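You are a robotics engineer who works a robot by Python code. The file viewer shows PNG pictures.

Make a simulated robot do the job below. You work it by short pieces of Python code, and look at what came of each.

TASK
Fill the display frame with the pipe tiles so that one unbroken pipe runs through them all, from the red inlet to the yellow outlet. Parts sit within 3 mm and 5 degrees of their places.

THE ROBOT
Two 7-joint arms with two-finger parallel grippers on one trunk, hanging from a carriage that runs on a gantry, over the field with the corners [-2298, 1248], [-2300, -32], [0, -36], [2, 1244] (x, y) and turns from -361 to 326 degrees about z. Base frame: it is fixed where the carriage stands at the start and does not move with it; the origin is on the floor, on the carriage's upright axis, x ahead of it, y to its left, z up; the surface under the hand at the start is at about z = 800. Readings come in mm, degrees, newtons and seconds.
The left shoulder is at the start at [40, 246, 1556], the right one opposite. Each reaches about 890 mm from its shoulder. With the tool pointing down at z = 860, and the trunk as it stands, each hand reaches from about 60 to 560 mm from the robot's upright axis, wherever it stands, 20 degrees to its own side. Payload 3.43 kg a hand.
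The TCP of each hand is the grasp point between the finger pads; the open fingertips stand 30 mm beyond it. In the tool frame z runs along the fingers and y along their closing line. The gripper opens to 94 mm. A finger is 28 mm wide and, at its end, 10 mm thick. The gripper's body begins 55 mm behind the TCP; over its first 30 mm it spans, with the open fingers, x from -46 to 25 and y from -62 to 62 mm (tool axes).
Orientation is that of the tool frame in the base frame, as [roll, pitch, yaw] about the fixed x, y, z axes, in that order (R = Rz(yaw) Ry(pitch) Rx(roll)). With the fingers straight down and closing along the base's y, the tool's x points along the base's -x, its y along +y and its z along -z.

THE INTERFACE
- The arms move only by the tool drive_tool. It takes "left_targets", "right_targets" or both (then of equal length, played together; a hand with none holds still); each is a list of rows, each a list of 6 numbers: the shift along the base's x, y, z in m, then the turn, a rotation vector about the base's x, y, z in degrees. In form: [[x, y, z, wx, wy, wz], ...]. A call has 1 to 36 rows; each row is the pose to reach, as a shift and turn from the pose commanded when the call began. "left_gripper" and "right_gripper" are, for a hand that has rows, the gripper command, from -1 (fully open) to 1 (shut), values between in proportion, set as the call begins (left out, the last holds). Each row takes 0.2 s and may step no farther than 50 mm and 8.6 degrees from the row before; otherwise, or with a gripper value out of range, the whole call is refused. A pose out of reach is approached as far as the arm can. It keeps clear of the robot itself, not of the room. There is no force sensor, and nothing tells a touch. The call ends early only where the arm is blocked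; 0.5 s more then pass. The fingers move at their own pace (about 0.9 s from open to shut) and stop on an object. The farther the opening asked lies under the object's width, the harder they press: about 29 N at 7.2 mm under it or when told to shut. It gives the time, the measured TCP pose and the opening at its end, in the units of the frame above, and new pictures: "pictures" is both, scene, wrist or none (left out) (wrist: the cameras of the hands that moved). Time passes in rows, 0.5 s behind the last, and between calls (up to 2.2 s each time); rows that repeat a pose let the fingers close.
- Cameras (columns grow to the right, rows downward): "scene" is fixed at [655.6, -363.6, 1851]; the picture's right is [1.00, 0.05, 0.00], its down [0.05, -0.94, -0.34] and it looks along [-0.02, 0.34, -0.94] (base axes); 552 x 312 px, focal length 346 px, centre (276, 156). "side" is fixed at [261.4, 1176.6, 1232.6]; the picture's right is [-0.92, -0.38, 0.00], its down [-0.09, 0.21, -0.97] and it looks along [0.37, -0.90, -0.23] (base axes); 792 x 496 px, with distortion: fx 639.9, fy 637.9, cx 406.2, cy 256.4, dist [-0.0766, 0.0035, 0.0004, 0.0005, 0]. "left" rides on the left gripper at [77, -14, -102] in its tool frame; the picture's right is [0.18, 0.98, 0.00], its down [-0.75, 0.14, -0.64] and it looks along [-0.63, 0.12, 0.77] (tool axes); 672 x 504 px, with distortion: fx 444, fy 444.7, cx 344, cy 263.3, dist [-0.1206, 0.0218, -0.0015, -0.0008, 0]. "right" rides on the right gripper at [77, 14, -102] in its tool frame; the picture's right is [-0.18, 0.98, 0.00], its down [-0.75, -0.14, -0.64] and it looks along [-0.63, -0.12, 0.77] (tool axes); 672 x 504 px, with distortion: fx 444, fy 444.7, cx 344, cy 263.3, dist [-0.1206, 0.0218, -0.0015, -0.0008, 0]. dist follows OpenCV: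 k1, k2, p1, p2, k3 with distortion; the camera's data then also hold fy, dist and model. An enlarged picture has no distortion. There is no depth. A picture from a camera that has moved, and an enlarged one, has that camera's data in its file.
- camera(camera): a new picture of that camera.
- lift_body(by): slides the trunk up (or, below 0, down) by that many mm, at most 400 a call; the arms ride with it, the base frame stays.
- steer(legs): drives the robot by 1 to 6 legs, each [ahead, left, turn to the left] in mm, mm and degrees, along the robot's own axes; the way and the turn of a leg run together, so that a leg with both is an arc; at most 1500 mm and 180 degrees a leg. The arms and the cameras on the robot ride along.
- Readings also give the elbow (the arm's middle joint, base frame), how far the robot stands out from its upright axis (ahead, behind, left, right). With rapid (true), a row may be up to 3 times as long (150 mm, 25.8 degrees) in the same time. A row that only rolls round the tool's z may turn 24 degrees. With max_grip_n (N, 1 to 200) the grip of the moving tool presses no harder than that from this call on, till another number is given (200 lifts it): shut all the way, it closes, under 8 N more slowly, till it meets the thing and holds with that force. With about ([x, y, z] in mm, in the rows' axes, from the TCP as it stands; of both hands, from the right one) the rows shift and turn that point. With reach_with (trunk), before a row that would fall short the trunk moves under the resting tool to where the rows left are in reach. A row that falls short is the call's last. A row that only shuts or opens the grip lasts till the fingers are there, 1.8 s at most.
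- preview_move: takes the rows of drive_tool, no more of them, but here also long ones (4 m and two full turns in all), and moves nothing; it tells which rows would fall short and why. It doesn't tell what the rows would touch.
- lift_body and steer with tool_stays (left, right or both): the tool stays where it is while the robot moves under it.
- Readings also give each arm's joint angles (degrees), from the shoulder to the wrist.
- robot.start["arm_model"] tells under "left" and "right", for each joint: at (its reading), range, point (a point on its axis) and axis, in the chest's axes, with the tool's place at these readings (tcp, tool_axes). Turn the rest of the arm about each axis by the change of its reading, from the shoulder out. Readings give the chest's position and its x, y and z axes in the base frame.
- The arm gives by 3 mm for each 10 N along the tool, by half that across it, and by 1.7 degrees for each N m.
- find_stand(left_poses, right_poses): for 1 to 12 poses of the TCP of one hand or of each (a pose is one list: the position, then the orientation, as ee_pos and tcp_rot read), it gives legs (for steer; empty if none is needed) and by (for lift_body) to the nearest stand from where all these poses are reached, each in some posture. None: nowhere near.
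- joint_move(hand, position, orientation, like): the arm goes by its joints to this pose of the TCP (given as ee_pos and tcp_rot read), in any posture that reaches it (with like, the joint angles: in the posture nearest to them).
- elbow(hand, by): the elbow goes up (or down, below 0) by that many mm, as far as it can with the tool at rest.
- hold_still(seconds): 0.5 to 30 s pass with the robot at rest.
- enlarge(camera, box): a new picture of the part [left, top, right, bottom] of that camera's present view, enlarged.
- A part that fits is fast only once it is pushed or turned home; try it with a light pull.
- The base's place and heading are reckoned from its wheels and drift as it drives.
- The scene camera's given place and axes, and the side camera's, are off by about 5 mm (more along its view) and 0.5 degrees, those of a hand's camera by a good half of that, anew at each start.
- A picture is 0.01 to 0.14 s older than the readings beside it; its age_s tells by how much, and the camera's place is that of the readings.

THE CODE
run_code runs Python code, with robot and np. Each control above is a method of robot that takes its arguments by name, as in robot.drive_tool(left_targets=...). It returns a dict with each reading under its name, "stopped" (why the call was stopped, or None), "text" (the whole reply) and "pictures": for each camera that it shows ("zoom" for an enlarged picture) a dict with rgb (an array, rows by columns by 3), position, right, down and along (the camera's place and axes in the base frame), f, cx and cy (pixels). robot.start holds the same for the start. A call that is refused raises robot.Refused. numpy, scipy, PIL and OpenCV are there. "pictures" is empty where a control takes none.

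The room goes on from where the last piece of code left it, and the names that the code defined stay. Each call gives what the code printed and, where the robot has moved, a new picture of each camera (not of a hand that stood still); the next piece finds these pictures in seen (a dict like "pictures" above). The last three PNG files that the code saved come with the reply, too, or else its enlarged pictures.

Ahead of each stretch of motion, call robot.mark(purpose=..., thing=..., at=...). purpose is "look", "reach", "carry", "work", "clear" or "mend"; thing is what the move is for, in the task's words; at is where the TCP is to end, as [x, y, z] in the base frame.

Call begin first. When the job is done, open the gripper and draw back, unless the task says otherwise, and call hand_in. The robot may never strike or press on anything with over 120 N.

Request:
begin()

```text
The code runs in /workdir/runs/start0.
t: 0.0
left_ee_pos: [573.3, 210.5, 1108.7]
left_tcp_rot: [-179.9, 0.0, -179.9]
left_width: 94.0
left_joint angles: [25.3, -1.9, -2.0, 75.2, -5.0, -100.6, 7.6]
left_elbow: [215.1, 234.9, 1260.1]
right_ee_pos: [548.1, -180.0, 1066.4]
right_tcp_rot: [179.9, 0.0, 180.0]
right_width: 94.2
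right_joint angles: [20.6, -2.5, -7.9, 75.3, 4.3, -96.1, 4.1]
right_elbow: [188.7, -227.4, 1248.8]
trunk travel left (down, up): [-709.0, 72.0]
robot x, y, heading: [4.0, -4.1, 0.0]
stands out: [619.0, 94.0, 305.0, 306.0]
chest position: [0.2, 0.9, 1556.5]
chest axes: [[1.0, 0.0, 0.0], [0.0, 1.0, 0.0], [0.0, 0.0, 1.0]]
at 0 s; pictures: scene, right, left, side
```

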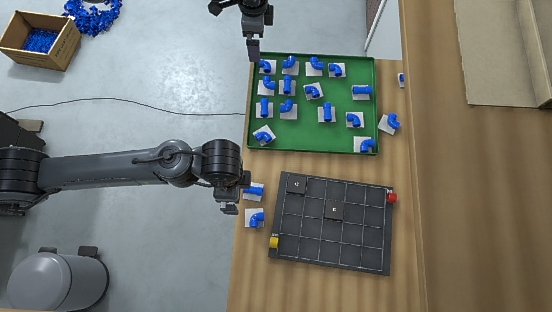

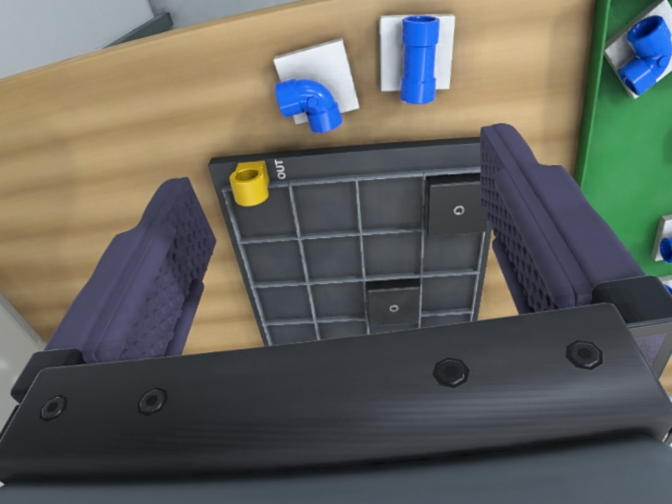

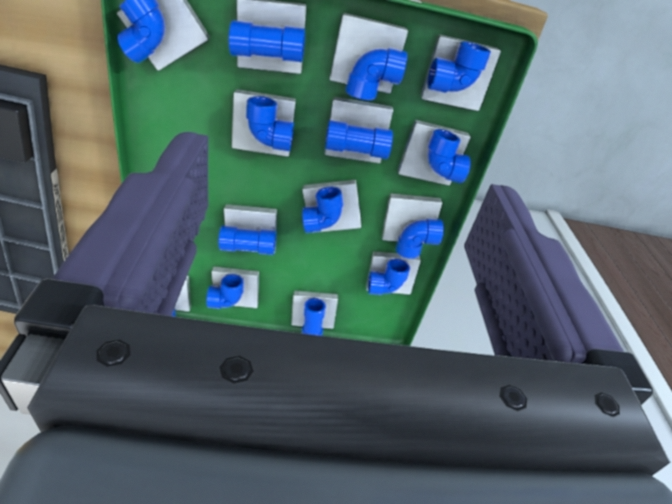

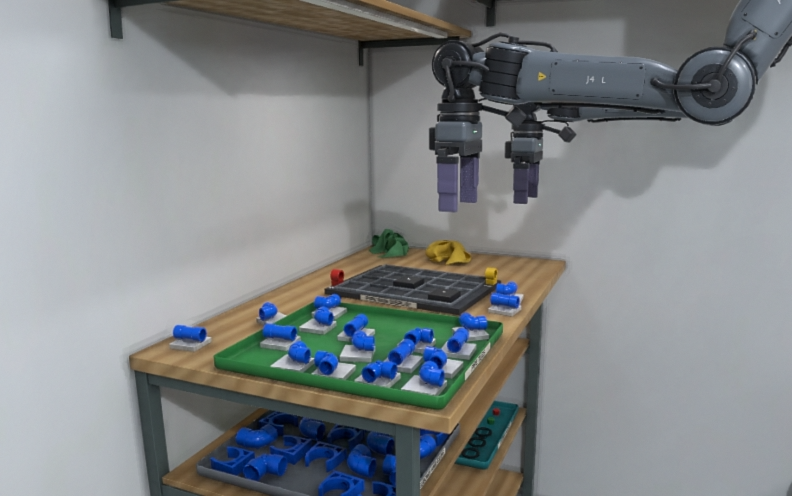

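```python
import numpy as np, cv2
from PIL import Image
print(robot.start.keys())
for k,v in robot.start['pictures'].items():
    print(k,{a:b for a,b in v.items() if a!='rgb'})
print(robot.start['arm_model'])
print(robot.start['text'])
r=robot.enlarge(camera='scene',box=[225,160,415,290]);print(r['text']);z1=r['pictures']['zoom']
r=robot.enlarge(camera='scene',box=[235,40,415,165]);z2=r['pictures']['zoom']
print({a:b for a,b in z2.items() if a!='rgb'}, z2['rgb'].shape)
```

```text
dict_keys(['stopped', 'text', 't', 'left_ee_pos', 'left_tcp_rot', 'left_width', 'left_joint angles', 'left_elbow', 'right_ee_pos', 'right_tcp_rot', 'right_width', 'right_joint angles', 'right_elbow', 'trunk travel left (down, up)', 'robot x, y, heading', 'stands out', 'chest position', 'chest axes', 'pictures', 'arm_model'])
scene {'position': array([ 655.6, -363.6, 1851. ]), 'right': array([0.9986, 0.0523, 0.    ]), 'down': array([ 0.0493, -0.9404, -0.3364]), 'along': array([-0.0176,  0.3359, -0.9417]), 'f': 346.2, 'cx': 276.0, 'cy': 156.0, 'age_s': 0.029}
right {'position': array([ 470.7, -165.1, 1169.3]), 'right': array([ 1.863e-01,  9.825e-01, -9.000e-04]), 'down': array([ 0.7535, -0.1422,  0.6419]), 'along': array([ 0.6305, -0.1202, -0.7668]), 'f': 444.0, 'cx': 344.0, 'cy': 263.3, 'fy': 444.7, 'dist': array([-0.1206,  0.0218, -0.0015, -0.0008,  0.    ]), 'model': 'radial', 'age_s': 0.037}
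left {'position': array([ 495.4,  194.8, 1211.1]), 'right': array([-1.844e-01,  9.828e-01,  3.000e-04]), 'down': array([0.7535, 0.1412, 0.6422]), 'along': array([ 0.6311,  0.1186, -0.7666]), 'f': 444.0, 'cx': 344.0, 'cy': 263.3, 'fy': 444.7, 'dist': array([-0.1206,  0.0218, -0.0015, -0.0008,  0.    ]), 'model': 'radial', 'age_s': 0.038}
side {'position': array([ 261.4, 1176.6, 1232.6]), 'right': array([-0.9239, -0.3825,  0.    ]), 'down': array([-0.0889,  0.2148, -0.9726]), 'along': array([ 0.3721, -0.8986, -0.2325]), 'f': 639.9, 'cx': 406.2, 'cy': 256.4, 'fy': 637.9, 'dist': array([-0.0766,  0.0035,  0.0004,  0.0005,  0.    ]), 'model': 'radial', 'age_s': 0.039}
{'left': {'at': [25.32, -1.93, -2.05, 75.16, -4.99, -100.56, 7.58], 'range': [[-66.0, 170.0], [-23.0, 147.0], [-147.0, 147.0], [2.0, 144.0], [-84.0, 84.0], [-115.0, 115.0], [-172.0, 172.0]], 'point': [[40.0, 173.2, 0.0], [40.0, 246.2, 0.0], [83.4, 242.8, -91.8], [213.0, 233.7, -292.7], [496.7, 220.7, -271.7], [572.9, 210.6, -257.4], [572.9, 210.6, -312.4]], 'axis': [[0.0, -1.0, 0.0], [0.904, 0.0, 0.4276], [-0.4274, 0.0336, 0.9035], [-0.0467, -0.9988, 0.0151], [-0.1818, 0.0234, 0.9831], [-0.132, -0.9912, -0.0008], [-0.0002, -0.0008, 1.0]], 'slides': [False, False, False, False, False, False, False], 'tcp': [572.9, 210.7, -447.4], 'tool_axes': [[-1.0, 0.0, -0.0002], [0.0, 1.0, 0.0008], [0.0002, 0.0008, -1.0]]}, 'right': {'at': [20.63, -2.52, -7.93, 75.3, 4.28, -96.09, 4.05], 'range': [[-66.0, 170.0], [-23.0, 147.0], [-147.0, 147.0], [2.0, 144.0], [-84.0, 84.0], [-115.0, 115.0], [-172.0, 172.0]], 'point': [[40.0, -173.2, 0.0], [40.0, -246.2, 0.0], [75.8, -241.7, -95.0], [188.2, -227.0, -305.6], [470.0, -185.9, -306.8], [547.5, -180.4, -298.5], [547.5, -180.4, -353.5]], 'axis': [[0.0, -1.0, 0.0], [-0.9358, 0.0, -0.3524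], [0.3521, 0.0439, -0.9349], [0.1445, -0.9895, 0.0079], [0.1058, 0.0075, -0.9944], [0.0707, -0.9975, 0.0], [0.0, 0.0, -1.0]], 'slides': [False, False, False, False, False, False, False], 'tcp': [547.5, -180.4, -488.5], 'tool_axes': [[-1.0, 0.0, 0.0], [0.0, 1.0, 0.0], [0.0, 0.0, -1.0]]}}
t: 0.0
left_ee_pos: [573.3, 210.5, 1108.7]
left_tcp_rot: [-179.9, 0.0, -179.9]
left_width: 94.0
left_joint angles: [25.3, -1.9, -2.0, 75.2, -5.0, -100.6, 7.6]
left_elbow: [215.1, 234.9, 1260.1]
right_ee_pos: [548.1, -180.0, 1066.4]
right_tcp_rot: [179.9, 0.0, 180.0]
right_width: 94.2
right_joint angles: [20.6, -2.5, -7.9, 75.3, 4.3, -96.1, 4.1]
right_elbow: [188.7, -227.4, 1248.8]
trunk travel left (down, up): [-709.0, 72.0]
robot x, y, heading: [4.0, -4.1, 0.0]
stands out: [619.0, 94.0, 305.0, 306.0]
chest position: [0.2, 0.9, 1556.5]
chest axes: [[1.0, 0.0, 0.0], [0.0, 1.0, 0.0], [0.0, 0.0, 1.0]]
2.40 times; it has an f, cx and cy of its own
{'position': array([ 655.6, -363.6, 1851. ]), 'right': array([0.9986, 0.0523, 0.    ]), 'down': array([ 0.0493, -0.9404, -0.3364]), 'along': array([-0.0176,  0.3359, -0.9417]), 'f': 864.1, 'cx': 153.7, 'cy': 289.5, 'age_s': 0.029} (312, 552, 3)
at 0 s; pictures: 002_zoom.png, 003_zoom.png
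```

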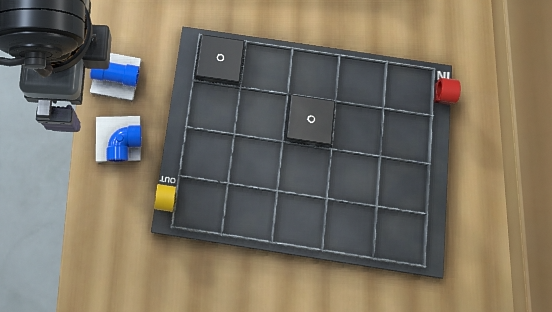

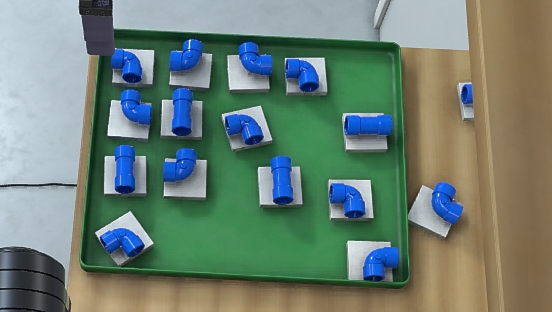

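```python
Z={}
def zoom(cam,box,name=None):
    r=robot.enlarge(camera=cam,box=box)
    p=r['pictures']['zoom']
    if name: Z[name]=p
    return p
zoom('side',[310,255,530,340],'s_frame')
zoom('side',[160,290,340,390],'s_far')
zoom('side',[330,290,530,410],'s_near')
```

```text
at 0 s; pictures: 004_zoom.png, 005_zoom.png, 006_zoom.png
```

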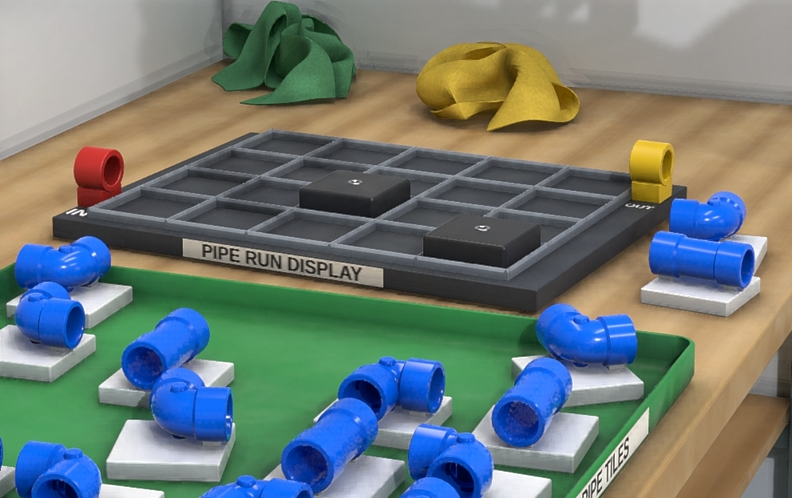

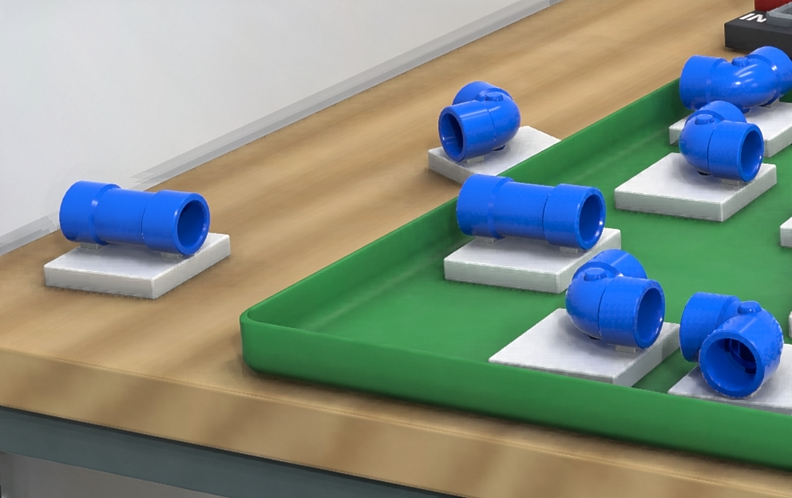

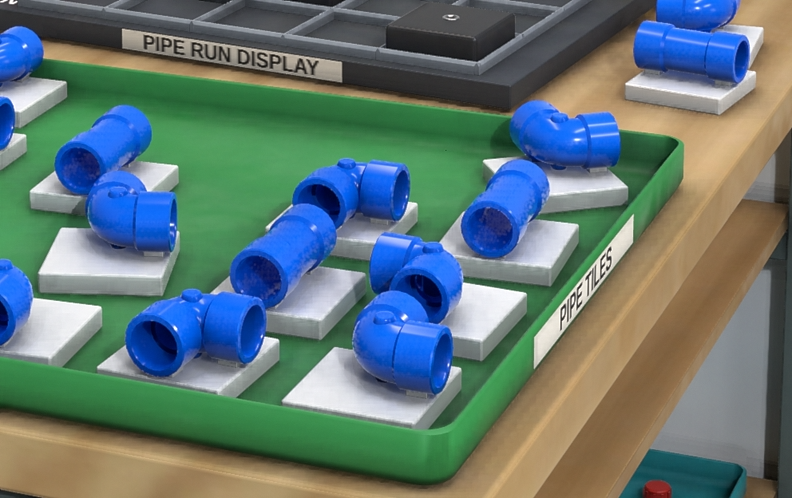

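```python
zoom('right',[260,0,480,165],'r_t')
zoom('right',[190,120,510,360],'r_f')
zoom('left',[210,0,510,225],'l_t')
```

```text
at 0 s; pictures: 007_zoom.png, 008_zoom.png, 009_zoom.png
```

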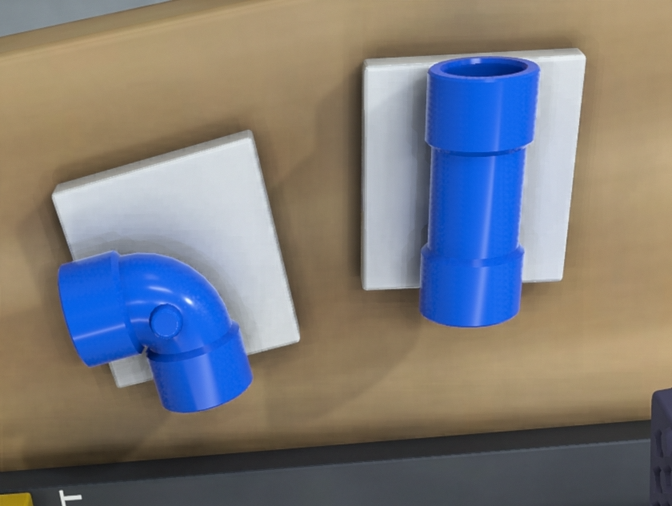

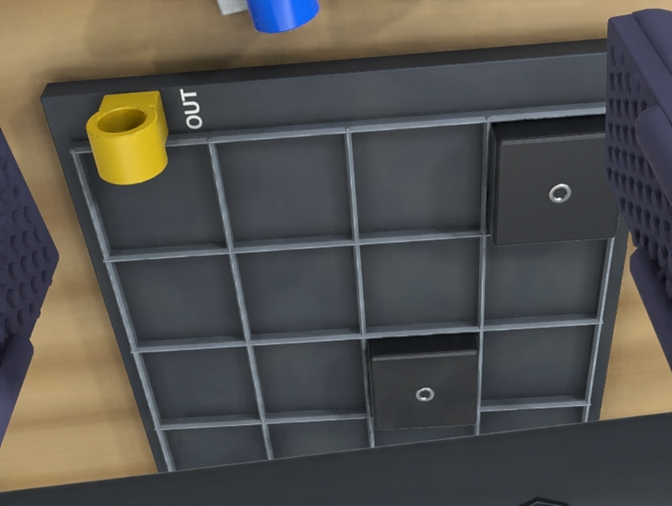

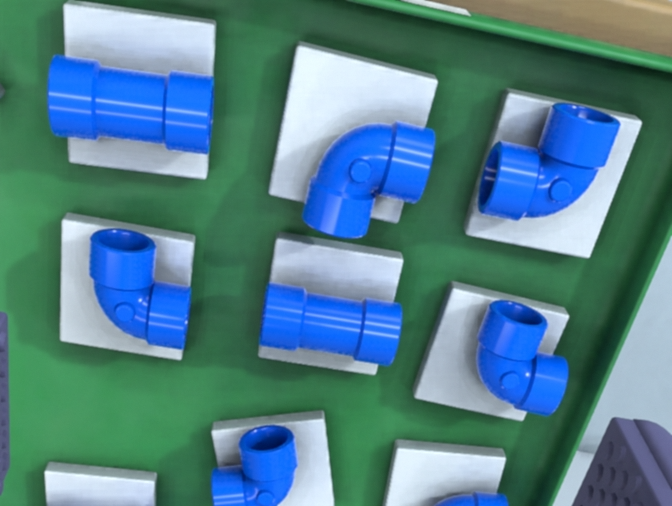

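```python
import itertools, json, pickle
W,H=5,4
blocked={(0,0),(2,1)}
sols=[]
def dfs(path):
    c=path[-1]
    if len(path)==18:
        if c==(0,3): sols.append(list(path))
        return
    for d in [(1,0),(-1,0),(0,1),(0,-1)]:
        n=(c[0]+d[0],c[1]+d[1])
        if 0<=n[0]<W and 0<=n[1]<H and n not in blocked and n not in path:
            dfs(path+[n])
dfs([(4,0)])
for s in sols:
    f=[(5,0)]+s+[(-1,3)]
    ns=sum(1 for i in range(1,19) if f[i-1][0]==f[i+1][0] or f[i-1][1]==f[i+1][1])
    print(ns,s)

def proj(p,P):
    P=np.asarray(P,float)
    d=P-p['position']
    x=d@p['right'];y=d@p['down'];z=d@p['along']
    x=x/z;y=y/z
    if 'dist' in p and p['dist'] is not None:
        k1,k2,p1,p2,k3=p['dist']; r2=x*x+y*y
        f=1+k1*r2+k2*r2**2+k3*r2**3
        x,y=x*f+2*p1*x*y+p2*(r2+2*x*x), y*f+p1*(r2+2*y*y)+2*p2*x*y
    return np.stack([p['cx']+p['f']*x,p['cy']+p.get('fy',p['f'])*y],-1)
def ray(p,uv):
    uv=np.asarray(uv,float)
    x=(uv[...,0]-p['cx'])/p['f'];y=(uv[...,1]-p['cy'])/p.get('fy',p['f'])
    if 'dist' in p and p['dist'] is not None:
        k1,k2,p1,p2,k3=p['dist']; x0,y0=x.copy(),y.copy()
        for _ in range(20):
            r2=x*x+y*y; f=1+k1*r2+k2*r2**2+k3*r2**3
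            x,y=(x0-(2*p1*x*y+p2*(r2+2*x*x)))/f,(y0-(p1*(r2+2*y*y)+2*p2*x*y))/f
    d=x[...,None]*p['right']+y[...,None]*p['down']+p['along']
    return d/np.linalg.norm(d,axis=-1,keepdims=True)
def onz(p,uv,z):
    d=ray(p,uv); t=(z-p['position'][2])/d[...,2]
    return p['position']+d*t[...,None]
def tri(obs):
    A=np.zeros((3,3));b=np.zeros(3)
    for p,uv in obs:
        d=ray(p,uv);M=np.eye(3)-np.outer(d,d);A+=M;b+=M@p['position']
    X=np.linalg.solve(A,b)
    return X,[np.round(proj(p,X)-uv,1) for p,uv in obs]
p=zoom('scene',[270,165,362,217]);print({a:b for a,b in p.items() if a!='rgb'})
p=zoom('right',[200,140,312,224]);print({a:b for a,b in p.items() if a!='rgb'})
p=zoom('side',[400,250,532,332]);print({a:b for a,b in p.items() if a!='rgb'})
```

```text
10 [(4, 0), (3, 0), (2, 0), (1, 0), (1, 1), (0, 1), (0, 2), (1, 2), (2, 2), (3, 2), (3, 1), (4, 1), (4, 2), (4, 3), (3, 3), (2, 3), (1, 3), (0, 3)]
8 [(4, 0), (4, 1), (3, 1), (3, 0), (2, 0), (1, 0), (1, 1), (0, 1), (0, 2), (1, 2), (2, 2), (3, 2), (4, 2), (4, 3), (3, 3), (2, 3), (1, 3), (0, 3)]
8 [(4, 0), (4, 1), (4, 2), (4, 3), (3, 3), (2, 3), (1, 3), (1, 2), (2, 2), (3, 2), (3, 1), (3, 0), (2, 0), (1, 0), (1, 1), (0, 1), (0, 2), (0, 3)]
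6 [(4, 0), (4, 1), (4, 2), (4, 3), (3, 3), (2, 3), (2, 2), (3, 2), (3, 1), (3, 0), (2, 0), (1, 0), (1, 1), (0, 1), (0, 2), (1, 2), (1, 3), (0, 3)]
8 [(4, 0), (4, 1), (4, 2), (4, 3), (3, 3), (3, 2), (3, 1), (3, 0), (2, 0), (1, 0), (1, 1), (0, 1), (0, 2), (1, 2), (2, 2), (2, 3), (1, 3), (0, 3)]
{'position': array([ 655.6, -363.6, 1851. ]), 'right': array([0.9986, 0.0523, 0.    ]), 'down': array([ 0.0493, -0.9404, -0.3364]), 'along': array([-0.0176,  0.3359, -0.9417]), 'f': 2077.1, 'cx': 36.0, 'cy': -54.0, 'age_s': 0.029}
{'position': array([ 470.7, -165.1, 1169.3]), 'right': array([ 1.863e-01,  9.825e-01, -9.000e-04]), 'down': array([ 0.7535, -0.1422,  0.6419]), 'along': array([ 0.6305, -0.1202, -0.7668]), 'f': 2596.7, 'cx': 859.3, 'cy': 734.9, 'age_s': 0.037}
{'position': array([ 261.4, 1176.6, 1232.6]), 'right': array([-0.9239, -0.3825,  0.    ]), 'down': array([-0.0889,  0.2148, -0.9726]), 'along': array([ 0.3721, -0.8986, -0.2325]), 'f': 3825.3, 'cx': 37.2, 'cy': 40.6, 'age_s': 0.039}
at 0 s; pictures: 010_zoom.png, 011_zoom.png, 012_zoom.png
```

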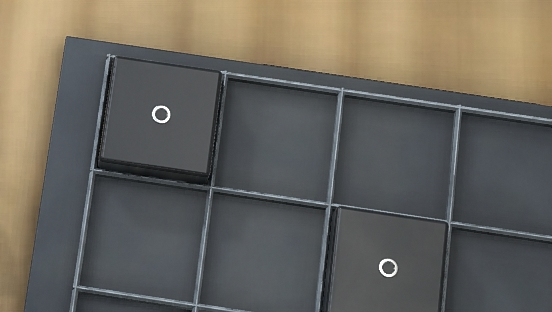

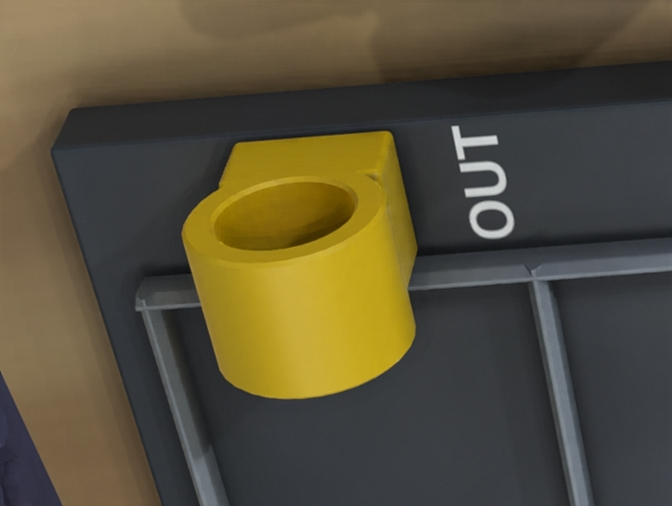

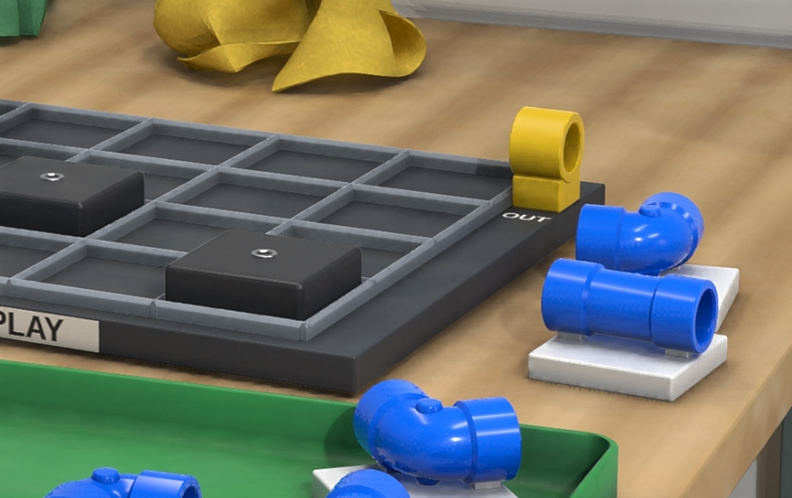

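```python
SIZE={'scene':(552,312),'side':(792,496),'left':(672,504),'right':(672,504)}
def mosaic(cam,box,k=5):
    w,h=SIZE[cam]; bw,bh=int(round(w/k)),int(round(h/k))
    nx=int(np.ceil((box[2]-box[0]-bw)/(bw*0.85)))+1; ny=int(np.ceil((box[3]-box[1]-bh)/(bh*0.85)))+1
    xs=np.linspace(box[0],box[2]-bw,max(nx,1)).round().astype(int); ys=np.linspace(box[1],box[3]-bh,max(ny,1)).round().astype(int)
    ps=[zoom(cam,[int(x),int(y),int(x+bw),int(y+bh)]) for y in ys for x in xs]
    F=float(np.round(np.median([p['f'] for p in ps])))
    x0=min(-p['cx']/p['f'] for p in ps)*F; x1=max((p['rgb'].shape[1]-p['cx'])/p['f'] for p in ps)*F
    y0=min(-p['cy']/p['f'] for p in ps)*F; y1=max((p['rgb'].shape[0]-p['cy'])/p['f'] for p in ps)*F
    Wm,Hm=int(x1-x0),int(y1-y0); cx,cy=-x0,-y0
    acc=np.zeros((Hm,Wm,3),np.float32); wt=np.zeros((Hm,Wm),np.float32)
    for p in ps:
        s=F/p['f']; hh,ww=p['rgb'].shape[:2]
        # continuous coords: pixel i covers [i,i+1]
        M=np.array([[s,0,cx-s*p['cx']+0.5*(s-1)],[0,s,cy-s*p['cy']+0.5*(s-1)]])
        wx=np.minimum(np.arange(ww),np.arange(ww)[::-1]);wy=np.minimum(np.arange(hh),np.arange(hh)[::-1])
        wgt=(np.minimum.outer(wy,wx).clip(0,30).astype(np.float32))**2
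        a=cv2.warpAffine(p['rgb'].astype(np.float32),M,(Wm,Hm),flags=cv2.INTER_LINEAR); b=cv2.warpAffine(wgt,M,(Wm,Hm))
        acc+=a*b[...,None]; wt+=b
    img=(acc/np.maximum(wt,1e-6)[...,None]).clip(0,255).astype(np.uint8)
    p=ps[0]
    return dict(rgb=img,position=p['position'],right=p['right'],down=p['down'],along=p['along'],f=F,cx=cx-0.5,cy=cy-0.5)
def save(img,name):
    Image.fromarray(img).save(name)
import time
t0=time.time()
MS=mosaic('scene',[230,40,420,285],6)
print(time.time()-t0,MS['rgb'].shape)
save(MS['rgb'],'ms.png')
```

```text
9.664304256439209 (1469, 1139, 3)
at 0 s; pictures: ms.png
```

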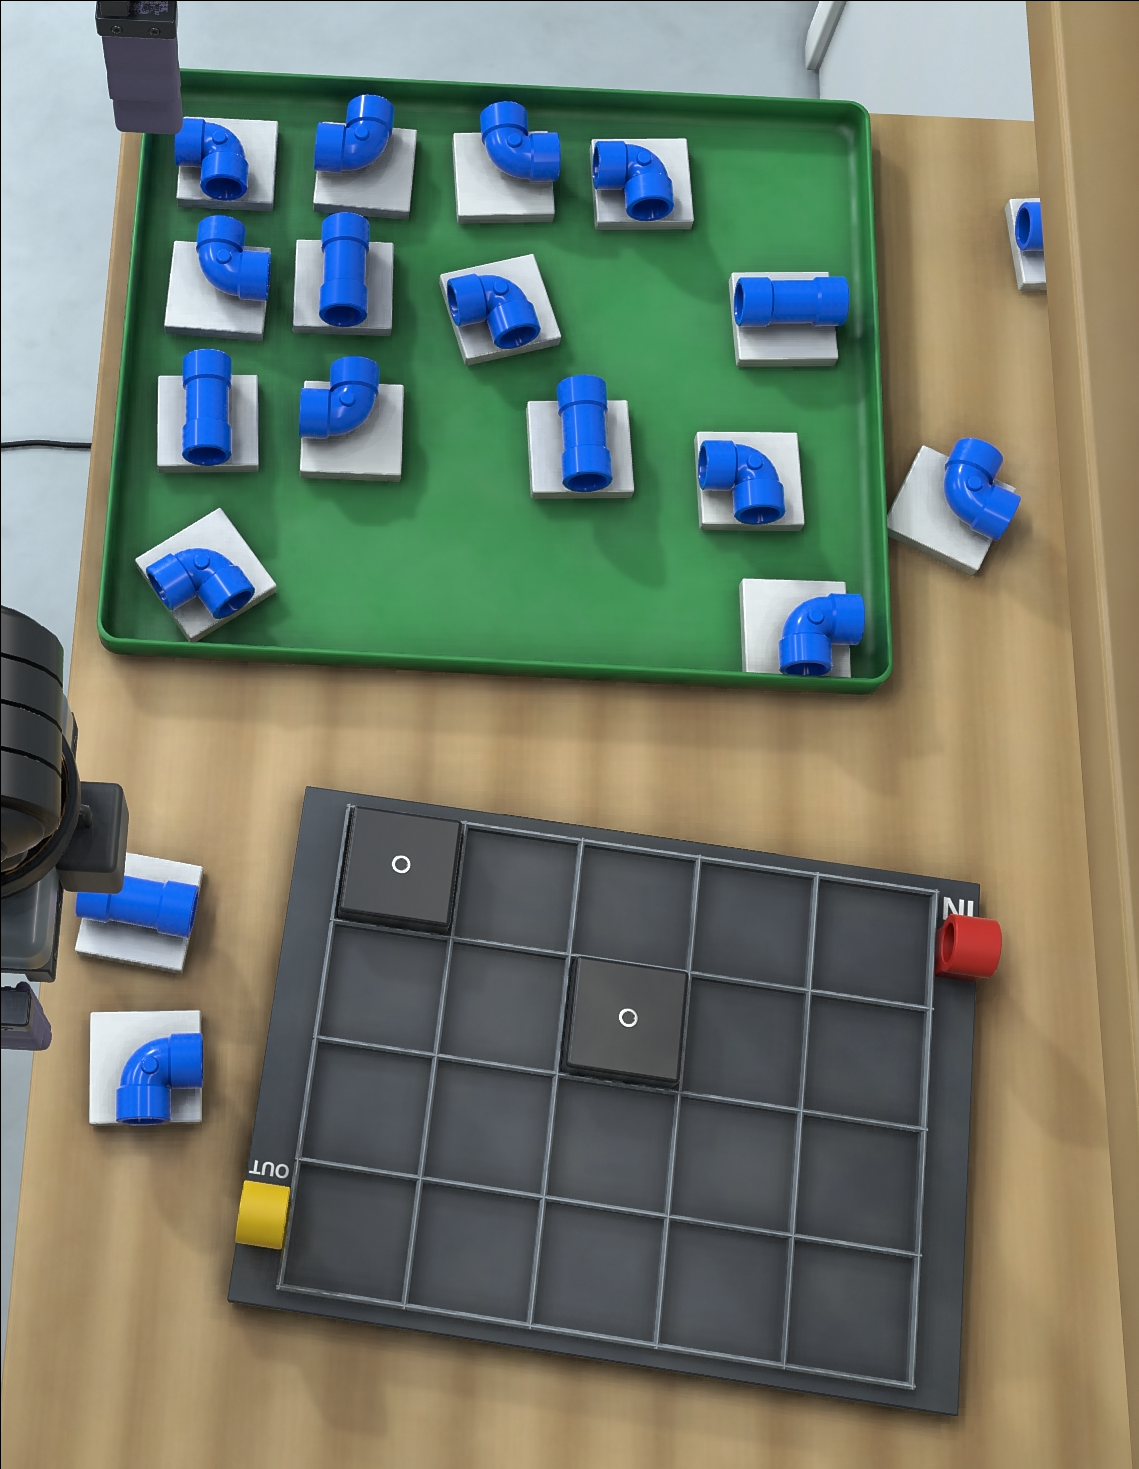

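```python
MD=mosaic('side',[120,245,570,430],4); save(MD['rgb'],'md.png')
MR=mosaic('right',[190,0,672,360],3); save(MR['rgb'],'mr.png')
ML=mosaic('left',[0,0,560,350],3); save(ML['rgb'],'ml.png')
print(MD['rgb'].shape,MR['rgb'].shape,ML['rgb'].shape)
```

```text
(751, 1810, 3) (1116, 1480, 3) (1084, 1716, 3)
at 0 s; pictures: md.png, mr.png, ml.png
```

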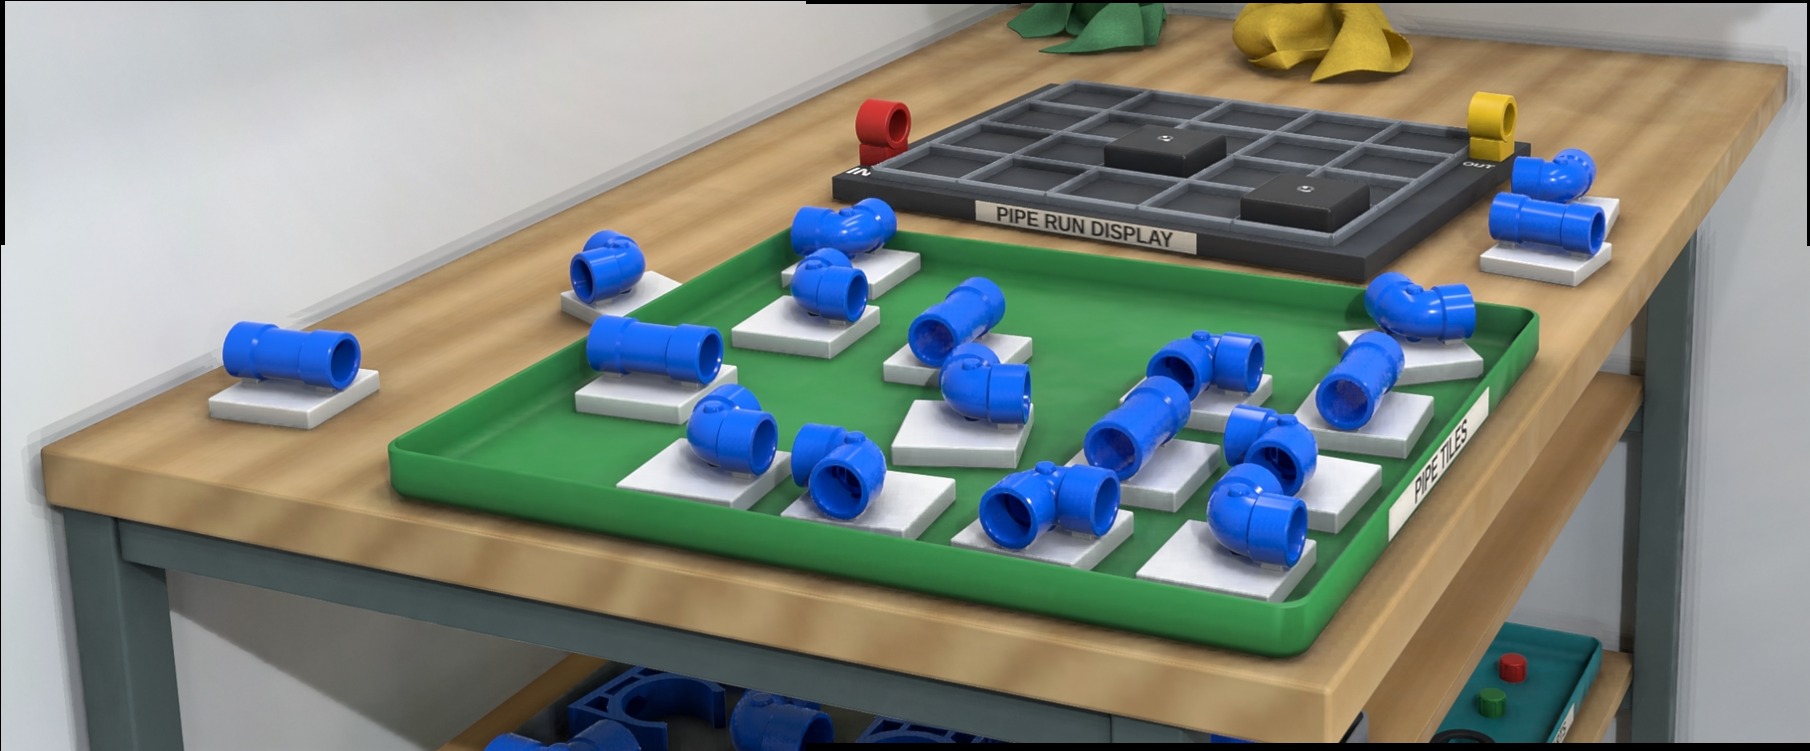

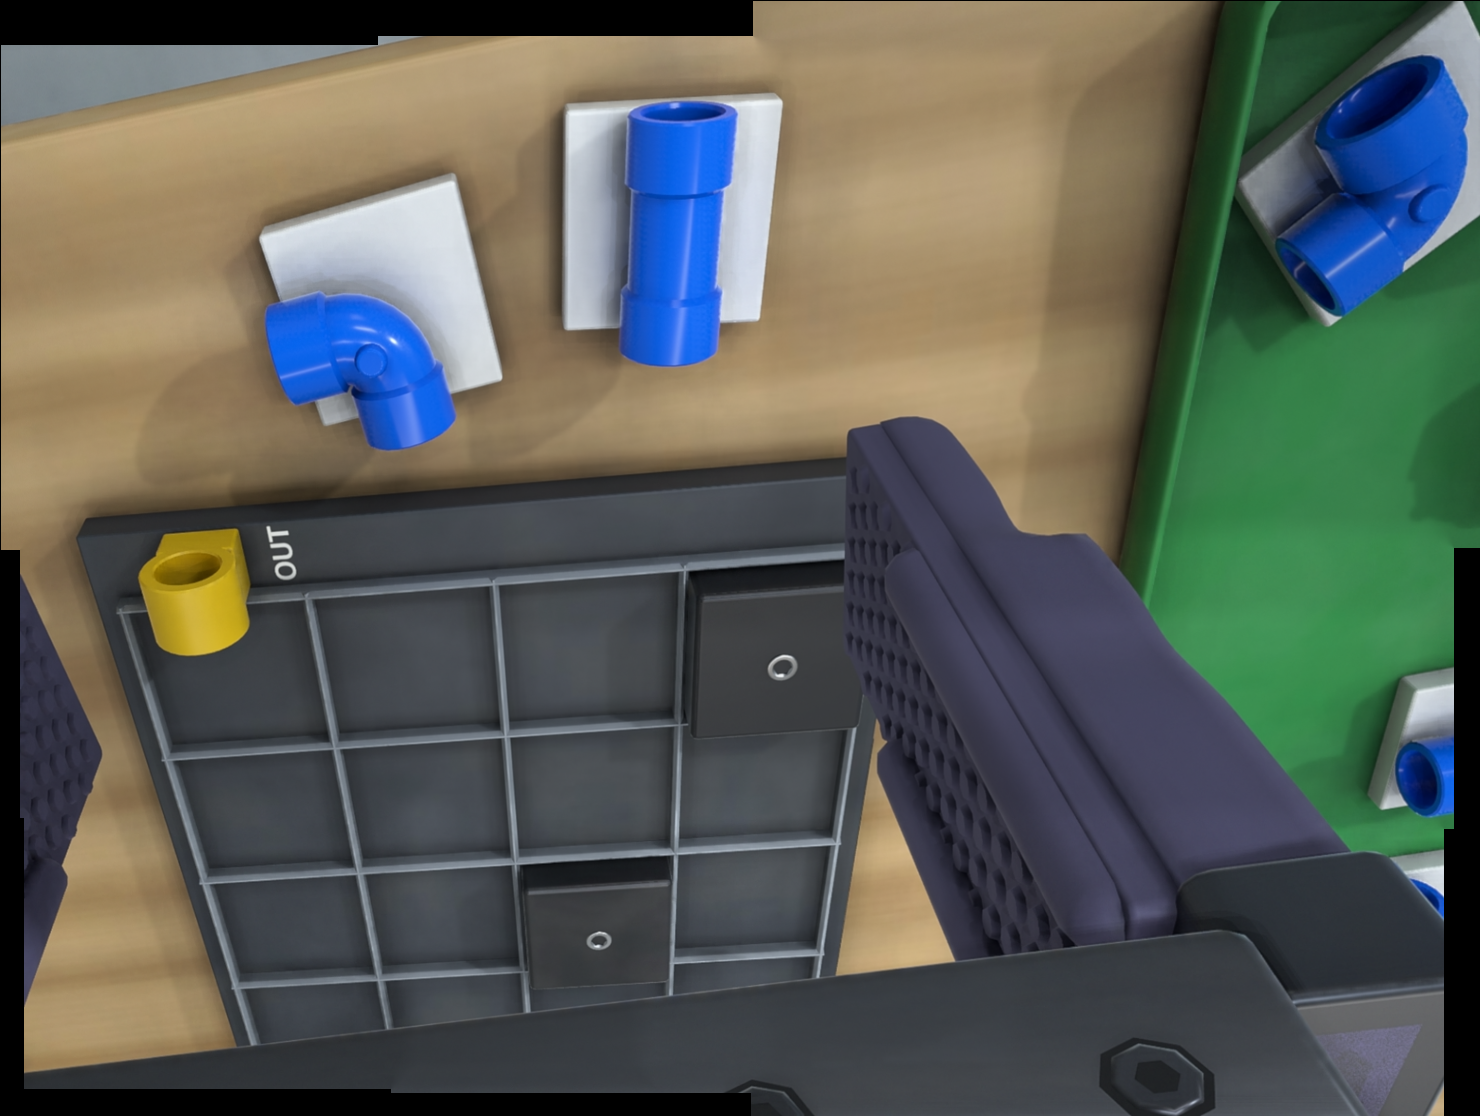

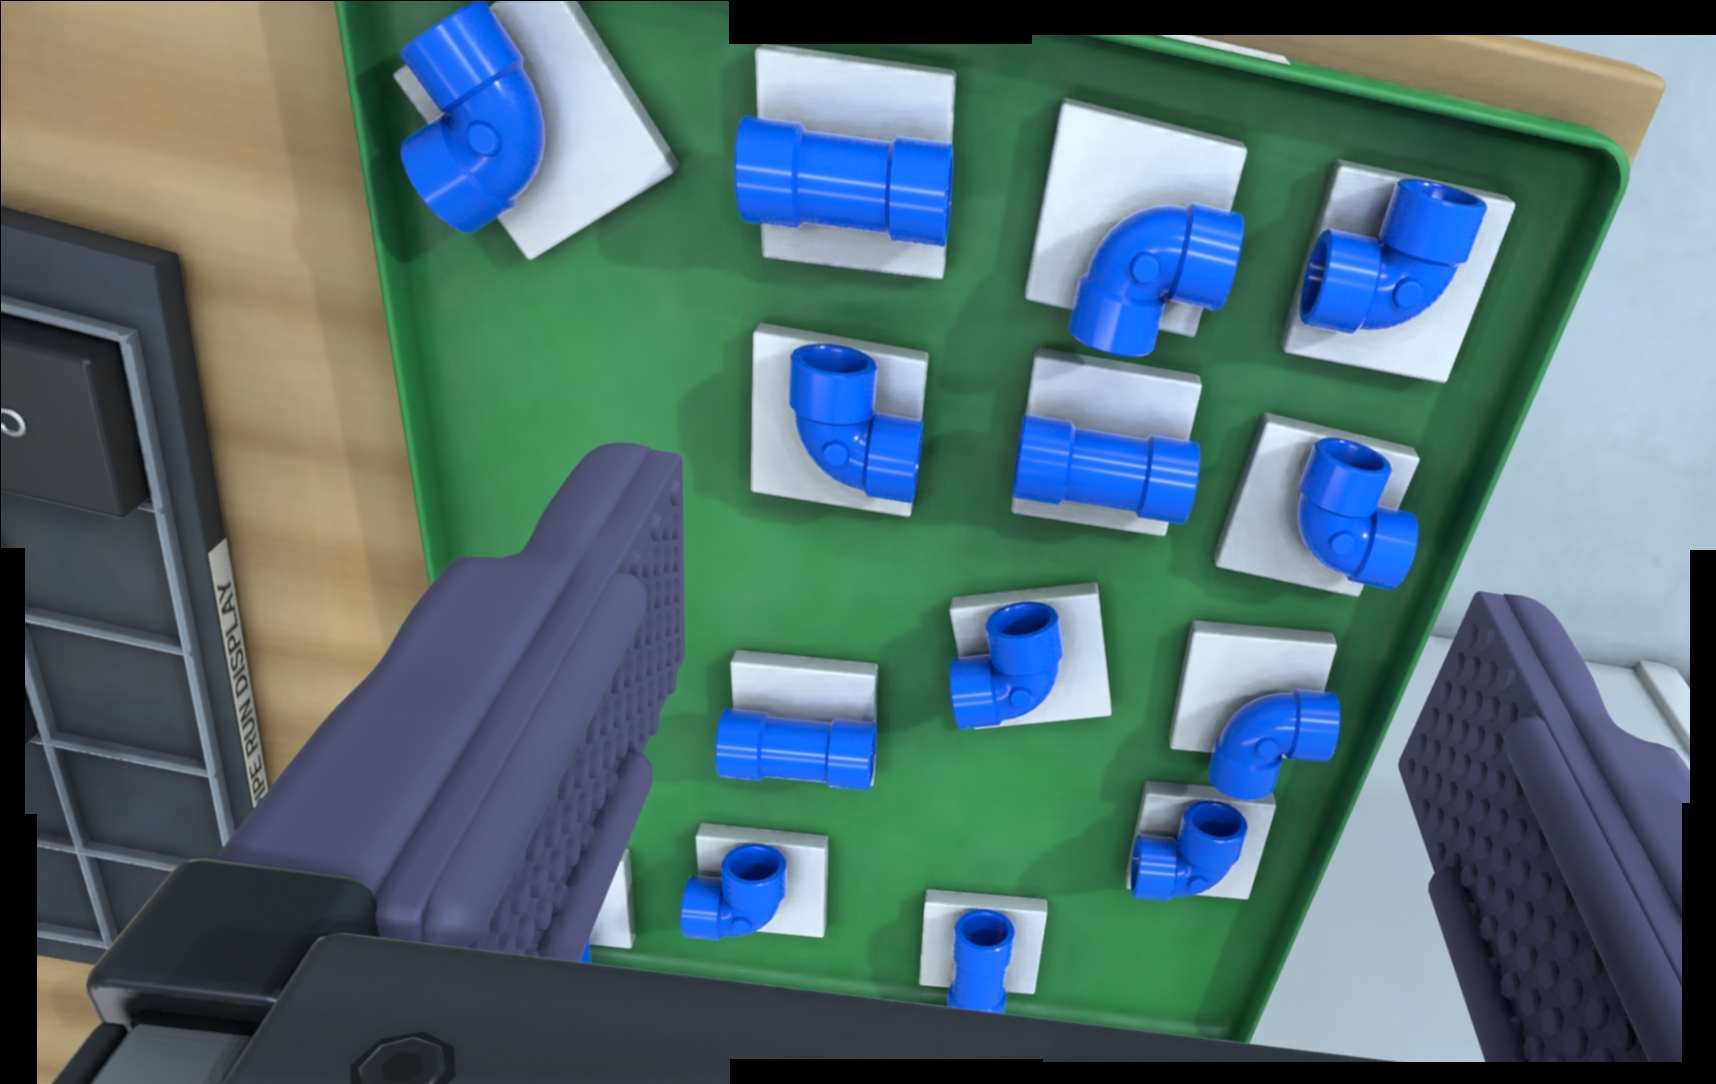

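```python
from scipy.optimize import least_squares
from scipy.spatial.transform import Rotation as Rot
CAM={'S':MS,'D':MD,'L':ML,'R':MR}
# corner index: 0 TL(-,+) 1 TR(+,+) 2 BR(+,-) 3 BL(-,-)
SG=np.array([[-1,1],[1,1],[1,-1],[-1,-1]])
obsT={
1:{'S':{1:(278,121),2:(273,203),3:(177,199)},'L':{3:(1337,167),0:(1514,204),1:(1446,382),2:(1284,351)},'D':{1:(1137,567),3:(1316,540)}},
2:{'S':{1:(417,130),2:(409,211),3:(313,204)},'L':{3:(1265,424),0:(1418,459),1:(1358,596),2:(1216,565)},'D':{1:(951,538),3:(1133,512)}},
3:{'S':{0:(453,133),2:(554,214),3:(457,217)},'L':{3:(1192,633),0:(1336,644),2:(1171,748)},'D':{3:(955,480),1:(781,513)}},
4:{'S':{0:(589,140),1:(687,138),2:(694,222),3:(596,224)},'L':{3:(1145,795),0:(1274,806),1:(1247,899)},'D':{1:(618,484),0:(731,503)}},
5:{'S':{0:(174,241),1:(271,248),2:(262,334),3:(164,326)},'L':{3:(1063,103),0:(1246,149),1:(1195,336),2:(1026,298)},'D':{3:(1381,467),0:(1336,513)}},
6:{'S':{0:(296,240),1:(394,242),2:(391,328),3:(293,326)},'L':{3:(1036,358),0:(1201,384),1:(1165,535),2:(1011,511)},'D':{0:(1174,490)}},
7:{'S':{0:(440,273),1:(533,254),2:(561,337),3:(466,358)},'L':{3:(950,611),0:(1098,596),1:(1111,715)},'D':{0:(1017,450),1:(892,445),2:(914,400)}},
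8:{'S':{0:(731,272),1:(829,272),2:(838,359),3:(738,360)},'L':{3:(925,904),0:(1047,912),1:(1034,993),2:(920,985)},'D':{1:(576,396),0:(679,405),3:(737,366)}},
9:{'S':{0:(158,376),1:(257,375),2:(258,465),3:(157,466)},'L':{3:(755,50),0:(955,74),1:(943,278),2:(763,257)},'D':{0:(1405,438),3:(1433,396)}},
10:{'S':{0:(304,380),1:(403,385),2:(401,475),3:(300,470)},'L':{3:(754,332),0:(927,360),1:(910,516),2:(751,490)},'D':{3:(1272,376)}},
11:{'S':{0:(526,402),1:(627,400),2:(634,491),3:(532,493)},'L':{3:(731,663),0:(877,676)},'D':{1:(883,364),3:(1032,338)}},
12:{'S':{0:(695,432),1:(797,432),2:(805,525),3:(702,525)},'L':{3:(697,837),0:(828,849),1:(823,937)},'D':{1:(732,329),0:(830,341),3:(879,306)}},
13:{'S':{0:(135,560),1:(219,508),2:(277,587),3:(191,640)},'L':{1:(674,170),2:(530,259),3:(394,75)},'R':{3:(1238,186),2:(1328,325)},'D':{0:(1483,359)}},
14:{'S':{0:(740,578),1:(845,582)},'D':{3:(920,253),1:(782,273)}},
15:{'S':{0:(922,446),2:(979,567),3:(888,535)},'D':{1:(561,293),2:(651,271)}},
16:{'S':{0:(1005,199),3:(1019,284)},'D':{1:(209,401),0:(307,411),3:(379,372)}},
17:{'S':{1:(203,866),2:(182,966),3:(75,949)},'R':{3:(564,110),0:(782,100),1:(759,321),2:(564,330)},'D':{1:(1481,257),0:(1576,270),3:(1611,243)}},
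18:{'S':{0:(90,1012),1:(200,1010),2:(202,1122),3:(90,1124)},'R':{3:(261,239),0:(455,181),1:(502,379),2:(325,425)},'D':{3:(1619,199)}},
}
gS=[[(349,805),(465,823),(582,840),(699,857),(818,874),(937,891)],[(332,920),(450,938),(569,955),(690,972),(809,990),(931,1008)],[(315,1039),(436,1056),(556,1074),(678,1093),(801,1111),(925,1129)],[(298,1160),(420,1179),(543,1197),(667,1217),(792,1235),(918,1254)],[(280,1286),(405,1305),(530,1325),(657,1345),(785,1365),(913,1386)]]
obsG={'S':{(i,j):gS[j][i] for j in range(5) for i in range(6)},
'R':{(0,4):(121,610),(0,3):(308,599),(0,2):(494,584),(0,1):(684,570),(1,4):(168,758),(1,3):(337,746),(1,2):(506,735),(1,1):(679,724),(2,4):(205,882),(2,3):(360,871),(2,2):(516,861),(2,1):(676,852),(2,0):(837,843),(3,4):(236,987),(3,3):(379,978),(3,0):(820,954)},
'D':{(0,0):(1333,235),(5,0):(872,168),(5,4):(1073,82)},
'L':{(0,0):(127,340),(1,0):(157,511),(2,0):(186,652),(3,0):(210,773),(3,1):(50,743),(4,1):(80,852)}}
obsP={'scr0':{'S':(401,864),'R':(782,667),'D':(1305,187),'L':(11,422)},'scr1':{'S':(628,1017),'R':(599,941),'D':(1165,137)},
'f00':{'S':(306,787),'D':(1365,258),'L':(163,267)},'f04':{'S':(228,1300),'R':(78,540),'D':(1530,142)},'f50':{'S':(979,883),'D':(833,177)},'f54':{'S':(958,1415),'D':(1053,83)}}
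def camfix(p,v):
    R=Rot.from_rotvec(np.radians(v[3:6])).as_matrix()
    q=dict(p);q['position']=p['position']+v[:3]
    for k in ('right','down','along'): q[k]=R@p[k]
    return q
def R2(a):
    a=np.radians(a);return np.array([[np.cos(a),-np.sin(a)],[np.sin(a),np.cos(a)]])
def tcorn(t,a,z):
    return np.c_[t[:2]+(SG*a/2)@R2(t[2]).T,np.full(4,z)]
def gnode(F,i,j):
    return np.r_[F[:2]+R2(F[2])@np.array([(i-2.5)*F[3],(2-j)*F[3]]),F[4]]
def unpack(x):
    c={k:x[6*i:6*i+6] for i,k in enumerate('SDLR')}
    a,zt,zb=x[24:27];F=x[27:32];T=x[32:32+54].reshape(18,3);P=x[86:].reshape(-1,3)
    return c,a,zt,zb,F,T,P
def res(x,show=False):
    c,a,zt,zb,F,T,P=unpack(x); C={k:camfix(CAM[k],c[k]) for k in CAM}; r=[]
    for n,o in obsT.items():
        X=tcorn(T[n-1],a,zt if n<=14 else zb)
        for k,oo in o.items():
            for i,uv in oo.items():
                e=proj(C[k],X[i])-uv; r+=list(e)
                if show and np.abs(e).max()>2.5: print(n,k,i,e.round(1))
    for k,oo in obsG.items():
        for (i,j),uv in oo.items():
            e=proj(C[k],gnode(F,i,j))-uv; r+=list(e)
            if show and np.abs(e).max()>2.5: print('g',k,i,j,e.round(1))
    for Pp,(n,o) in zip(P,obsP.items()):
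        for k,uv in o.items():
            e=proj(C[k],Pp)-uv; r+=list(e)
            if show and np.abs(e).max()>2.5: print(n,k,e.round(1))
    for k in 'SD': r+=list(c[k][:3]/4)+list(c[k][3:]/0.35)
    for k in 'LR': r+=list(c[k][:3]/2)+list(c[k][3:]/0.22)
    return np.array(r)
T0=[]
for n,o in obsT.items():
    pts=np.array([onz(MS,uv,812)[:2]-SG[i]*28 for i,uv in o['S'].items()]); T0.append([*pts.mean(0),35 if n==13 else 0])
P0=[tri([(CAM[k],uv) for k,uv in o.items()])[0] for o in obsP.values()]
x0=np.r_[np.zeros(24),56,812,810,820,-190,-5,62,820,np.ravel(T0),np.ravel(P0)]
s=least_squares(res,x0,loss='soft_l1',f_scale=1.5)
np.set_printoptions(suppress=True,precision=2,linewidth=150)
res(s.x,True);c,a,zt,zb,F,T,P=unpack(s.x)
print(c,a,zt,zb,F);print(T);print(P);print(np.sqrt(np.mean(res(s.x)**2)))
```

```text
1 D 1 [-1.8  5.6]
4 D 0 [ 1.6 -3. ]
8 D 1 [-1. -3.]
12 L 0 [-2.8  0. ]
15 S 2 [0.8 4.2]
15 S 3 [-3.2 -6.3]
16 D 0 [2.9 1.5]
17 S 2 [-1.2  4.4]
g L 0 0 [-2.9 -0.6]
g L 3 1 [-2.8 -0.6]
{'S': array([-0.2 , -4.22, -2.32, -0.55, -0.  ,  0.06]), 'D': array([-0.22,  1.21,  1.4 , -0.13, -0.51, -0.02]), 'L': array([-0.67, -0.77,  1.32, -0.01,  0.2 , -0.21]), 'R': array([ 0.79,  1.46, -1.07, -0.28, -0.17,  0.17])} 54.952199102938 813.9359266951619 809.93097101876 [ 814.5  -204.94   -5.53   59.95  822.94]
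[[ 590.45  316.37    0.16]
 [ 670.36  316.02   -2.66]
 [ 749.93  315.71    4.82]
 [ 830.11  315.11    3.83]
 [ 589.96  232.88   -1.9 ]
 [ 660.96  238.45    0.94]
 [ 749.79  229.32   17.2 ]
 [ 909.49  231.49    3.64]
 [ 589.65  148.97    3.87]
 [ 669.43  148.73    0.36]
 [ 795.29  144.35    3.95]
 [ 888.22  129.86    2.6 ]
 [ 594.11   58.11   37.25]
 [ 910.44   43.06    1.21]
 [ 998.04  119.08  -24.04]
 [1070.69  292.44    4.9 ]
 [ 572.11 -127.1    -7.67]
 [ 581.36 -207.2     4.32]]
[[ 703.84 -103.97  837.47]
 [ 817.27 -175.2   837.9 ]
 [ 654.69  -58.25  815.35]
 [ 629.77 -317.04  817.12]
 [ 999.21  -92.78  816.58]
 [ 974.28 -350.83  817.06]]
1.016630476010979
at 0 s; pictures: none, as the robot has not moved
```

```python
cfix=c; C={k:camfix(CAM[k],c[k]) for k in CAM}
TIL={n+1:T[n].copy() for n in range(18)}; FR=F.copy()
def loc(n,X): return np.r_[R2(-TIL[n][2])@(X[:2]-TIL[n][:2]),X[2]-(zt if n<=14 else zb)]
for n,o in [(17,{'R':(683,112),'D':(1597,230)}),(8,{'S':(740,302),'D':(711,352),'L':(985,928)}),(18,{'S':(148,1067),'R':(370,359)}),(5,{'S':(222,255),'L':(1144,270)}),(10,{'S':(347,398),'L':(835,454),'D':(1200,334)}),(2,{'S':(363,138),'L':(1343,544),'D':(1046,464)}),(2,{'L':(1351,457),'D':(1105,502)})]:
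    X,e=tri([(C[k],np.array(uv)) for k,uv in o.items()]);print(n,X,loc(n,X),e)
def ortho(p,z,x0,x1,y0,y1,k=4,ang=0,org=(0,0)):
    xs=np.arange(x0,x1,1/k);ys=np.arange(y1,y0,-1/k)
    X,Y=np.meshgrid(xs,ys); XY=np.stack([X,Y],-1)@R2(ang).T+np.array(org)
    uv=proj(p,np.concatenate([XY,np.full(X.shape+(1,),z)],-1)).astype(np.float32)
    return cv2.remap(p['rgb'],uv[...,0],uv[...,1],cv2.INTER_CUBIC)
def gridlines(im,k,half,step=10):
    im=im.copy()
    for v in np.arange(-half,half+1,step):
        q=int(round((v+half)*k)); col=(255,0,0) if v==0 else (255,255,0)
        ov=im.copy();cv2.line(ov,(q,0),(q,im.shape[0]),col,1);cv2.line(ov,(0,q),(im.shape[1],q),col,1); im=cv2.addWeighted(ov,0.5,im,0.5,0)
    return im
ims=[gridlines(ortho(C[k],zb+17,-40,40,-40,40,7,TIL[n][2],TIL[n][:2]),7,40) for k,n in [('R',17),('R',18),('S',18)]]
save(np.hstack(ims),'a.png')
p=zoom('side',[365,362,450,415]); pD=camfix(p,cfix['D'])
p=zoom('side',[160,310,230,354]); pD2=camfix(p,cfix['D'])
save(np.hstack([pD['rgb'],pD2['rgb']]),'b.png');print(pD['f'],pD2['f'],pD['rgb'].shape)
```

```text
17 [ 543.58 -122.95  825.43] [-28.83   0.31  15.5 ] [array([0.2, 0.8]), array([0.1, 0.2])]
8 [880.61 229.34 829.82] [-28.95  -0.32  15.88] [array([-1.4,  0.1]), array([-0.2,  1.6]), array([-1. ,  2.5])]
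18 [ 584.68 -211.26  835.73] [ 3.01 -4.3  25.8 ] [array([ 0.4, -0.4]), array([-1.1, -0.6])]
5 [593.26 235.55 844.02] [ 3.21  2.77 30.08] [array([ 0.3, -0.2]), array([-0.4, -1. ])]
10 [665.96 152.26 841.59] [-3.45  3.55 27.66] [array([0.3, 0.3]), array([0.6, 0.4]), array([0.5, 0. ])]
2 [667.36 318.84 841.02] [-3.13  2.69 27.08] [array([-0.9, -2.9]), array([-5.4, -0.2]), array([-0.7,  1.6])]
2 [642.22 317.19 828.65] [-28.16  -0.13  14.72] [array([-0.1, -0.2]), array([-0.3,  0. ])]
5935.8 7017.6 (498, 792, 3)
at 0 s; pictures: a.png, b.png
```

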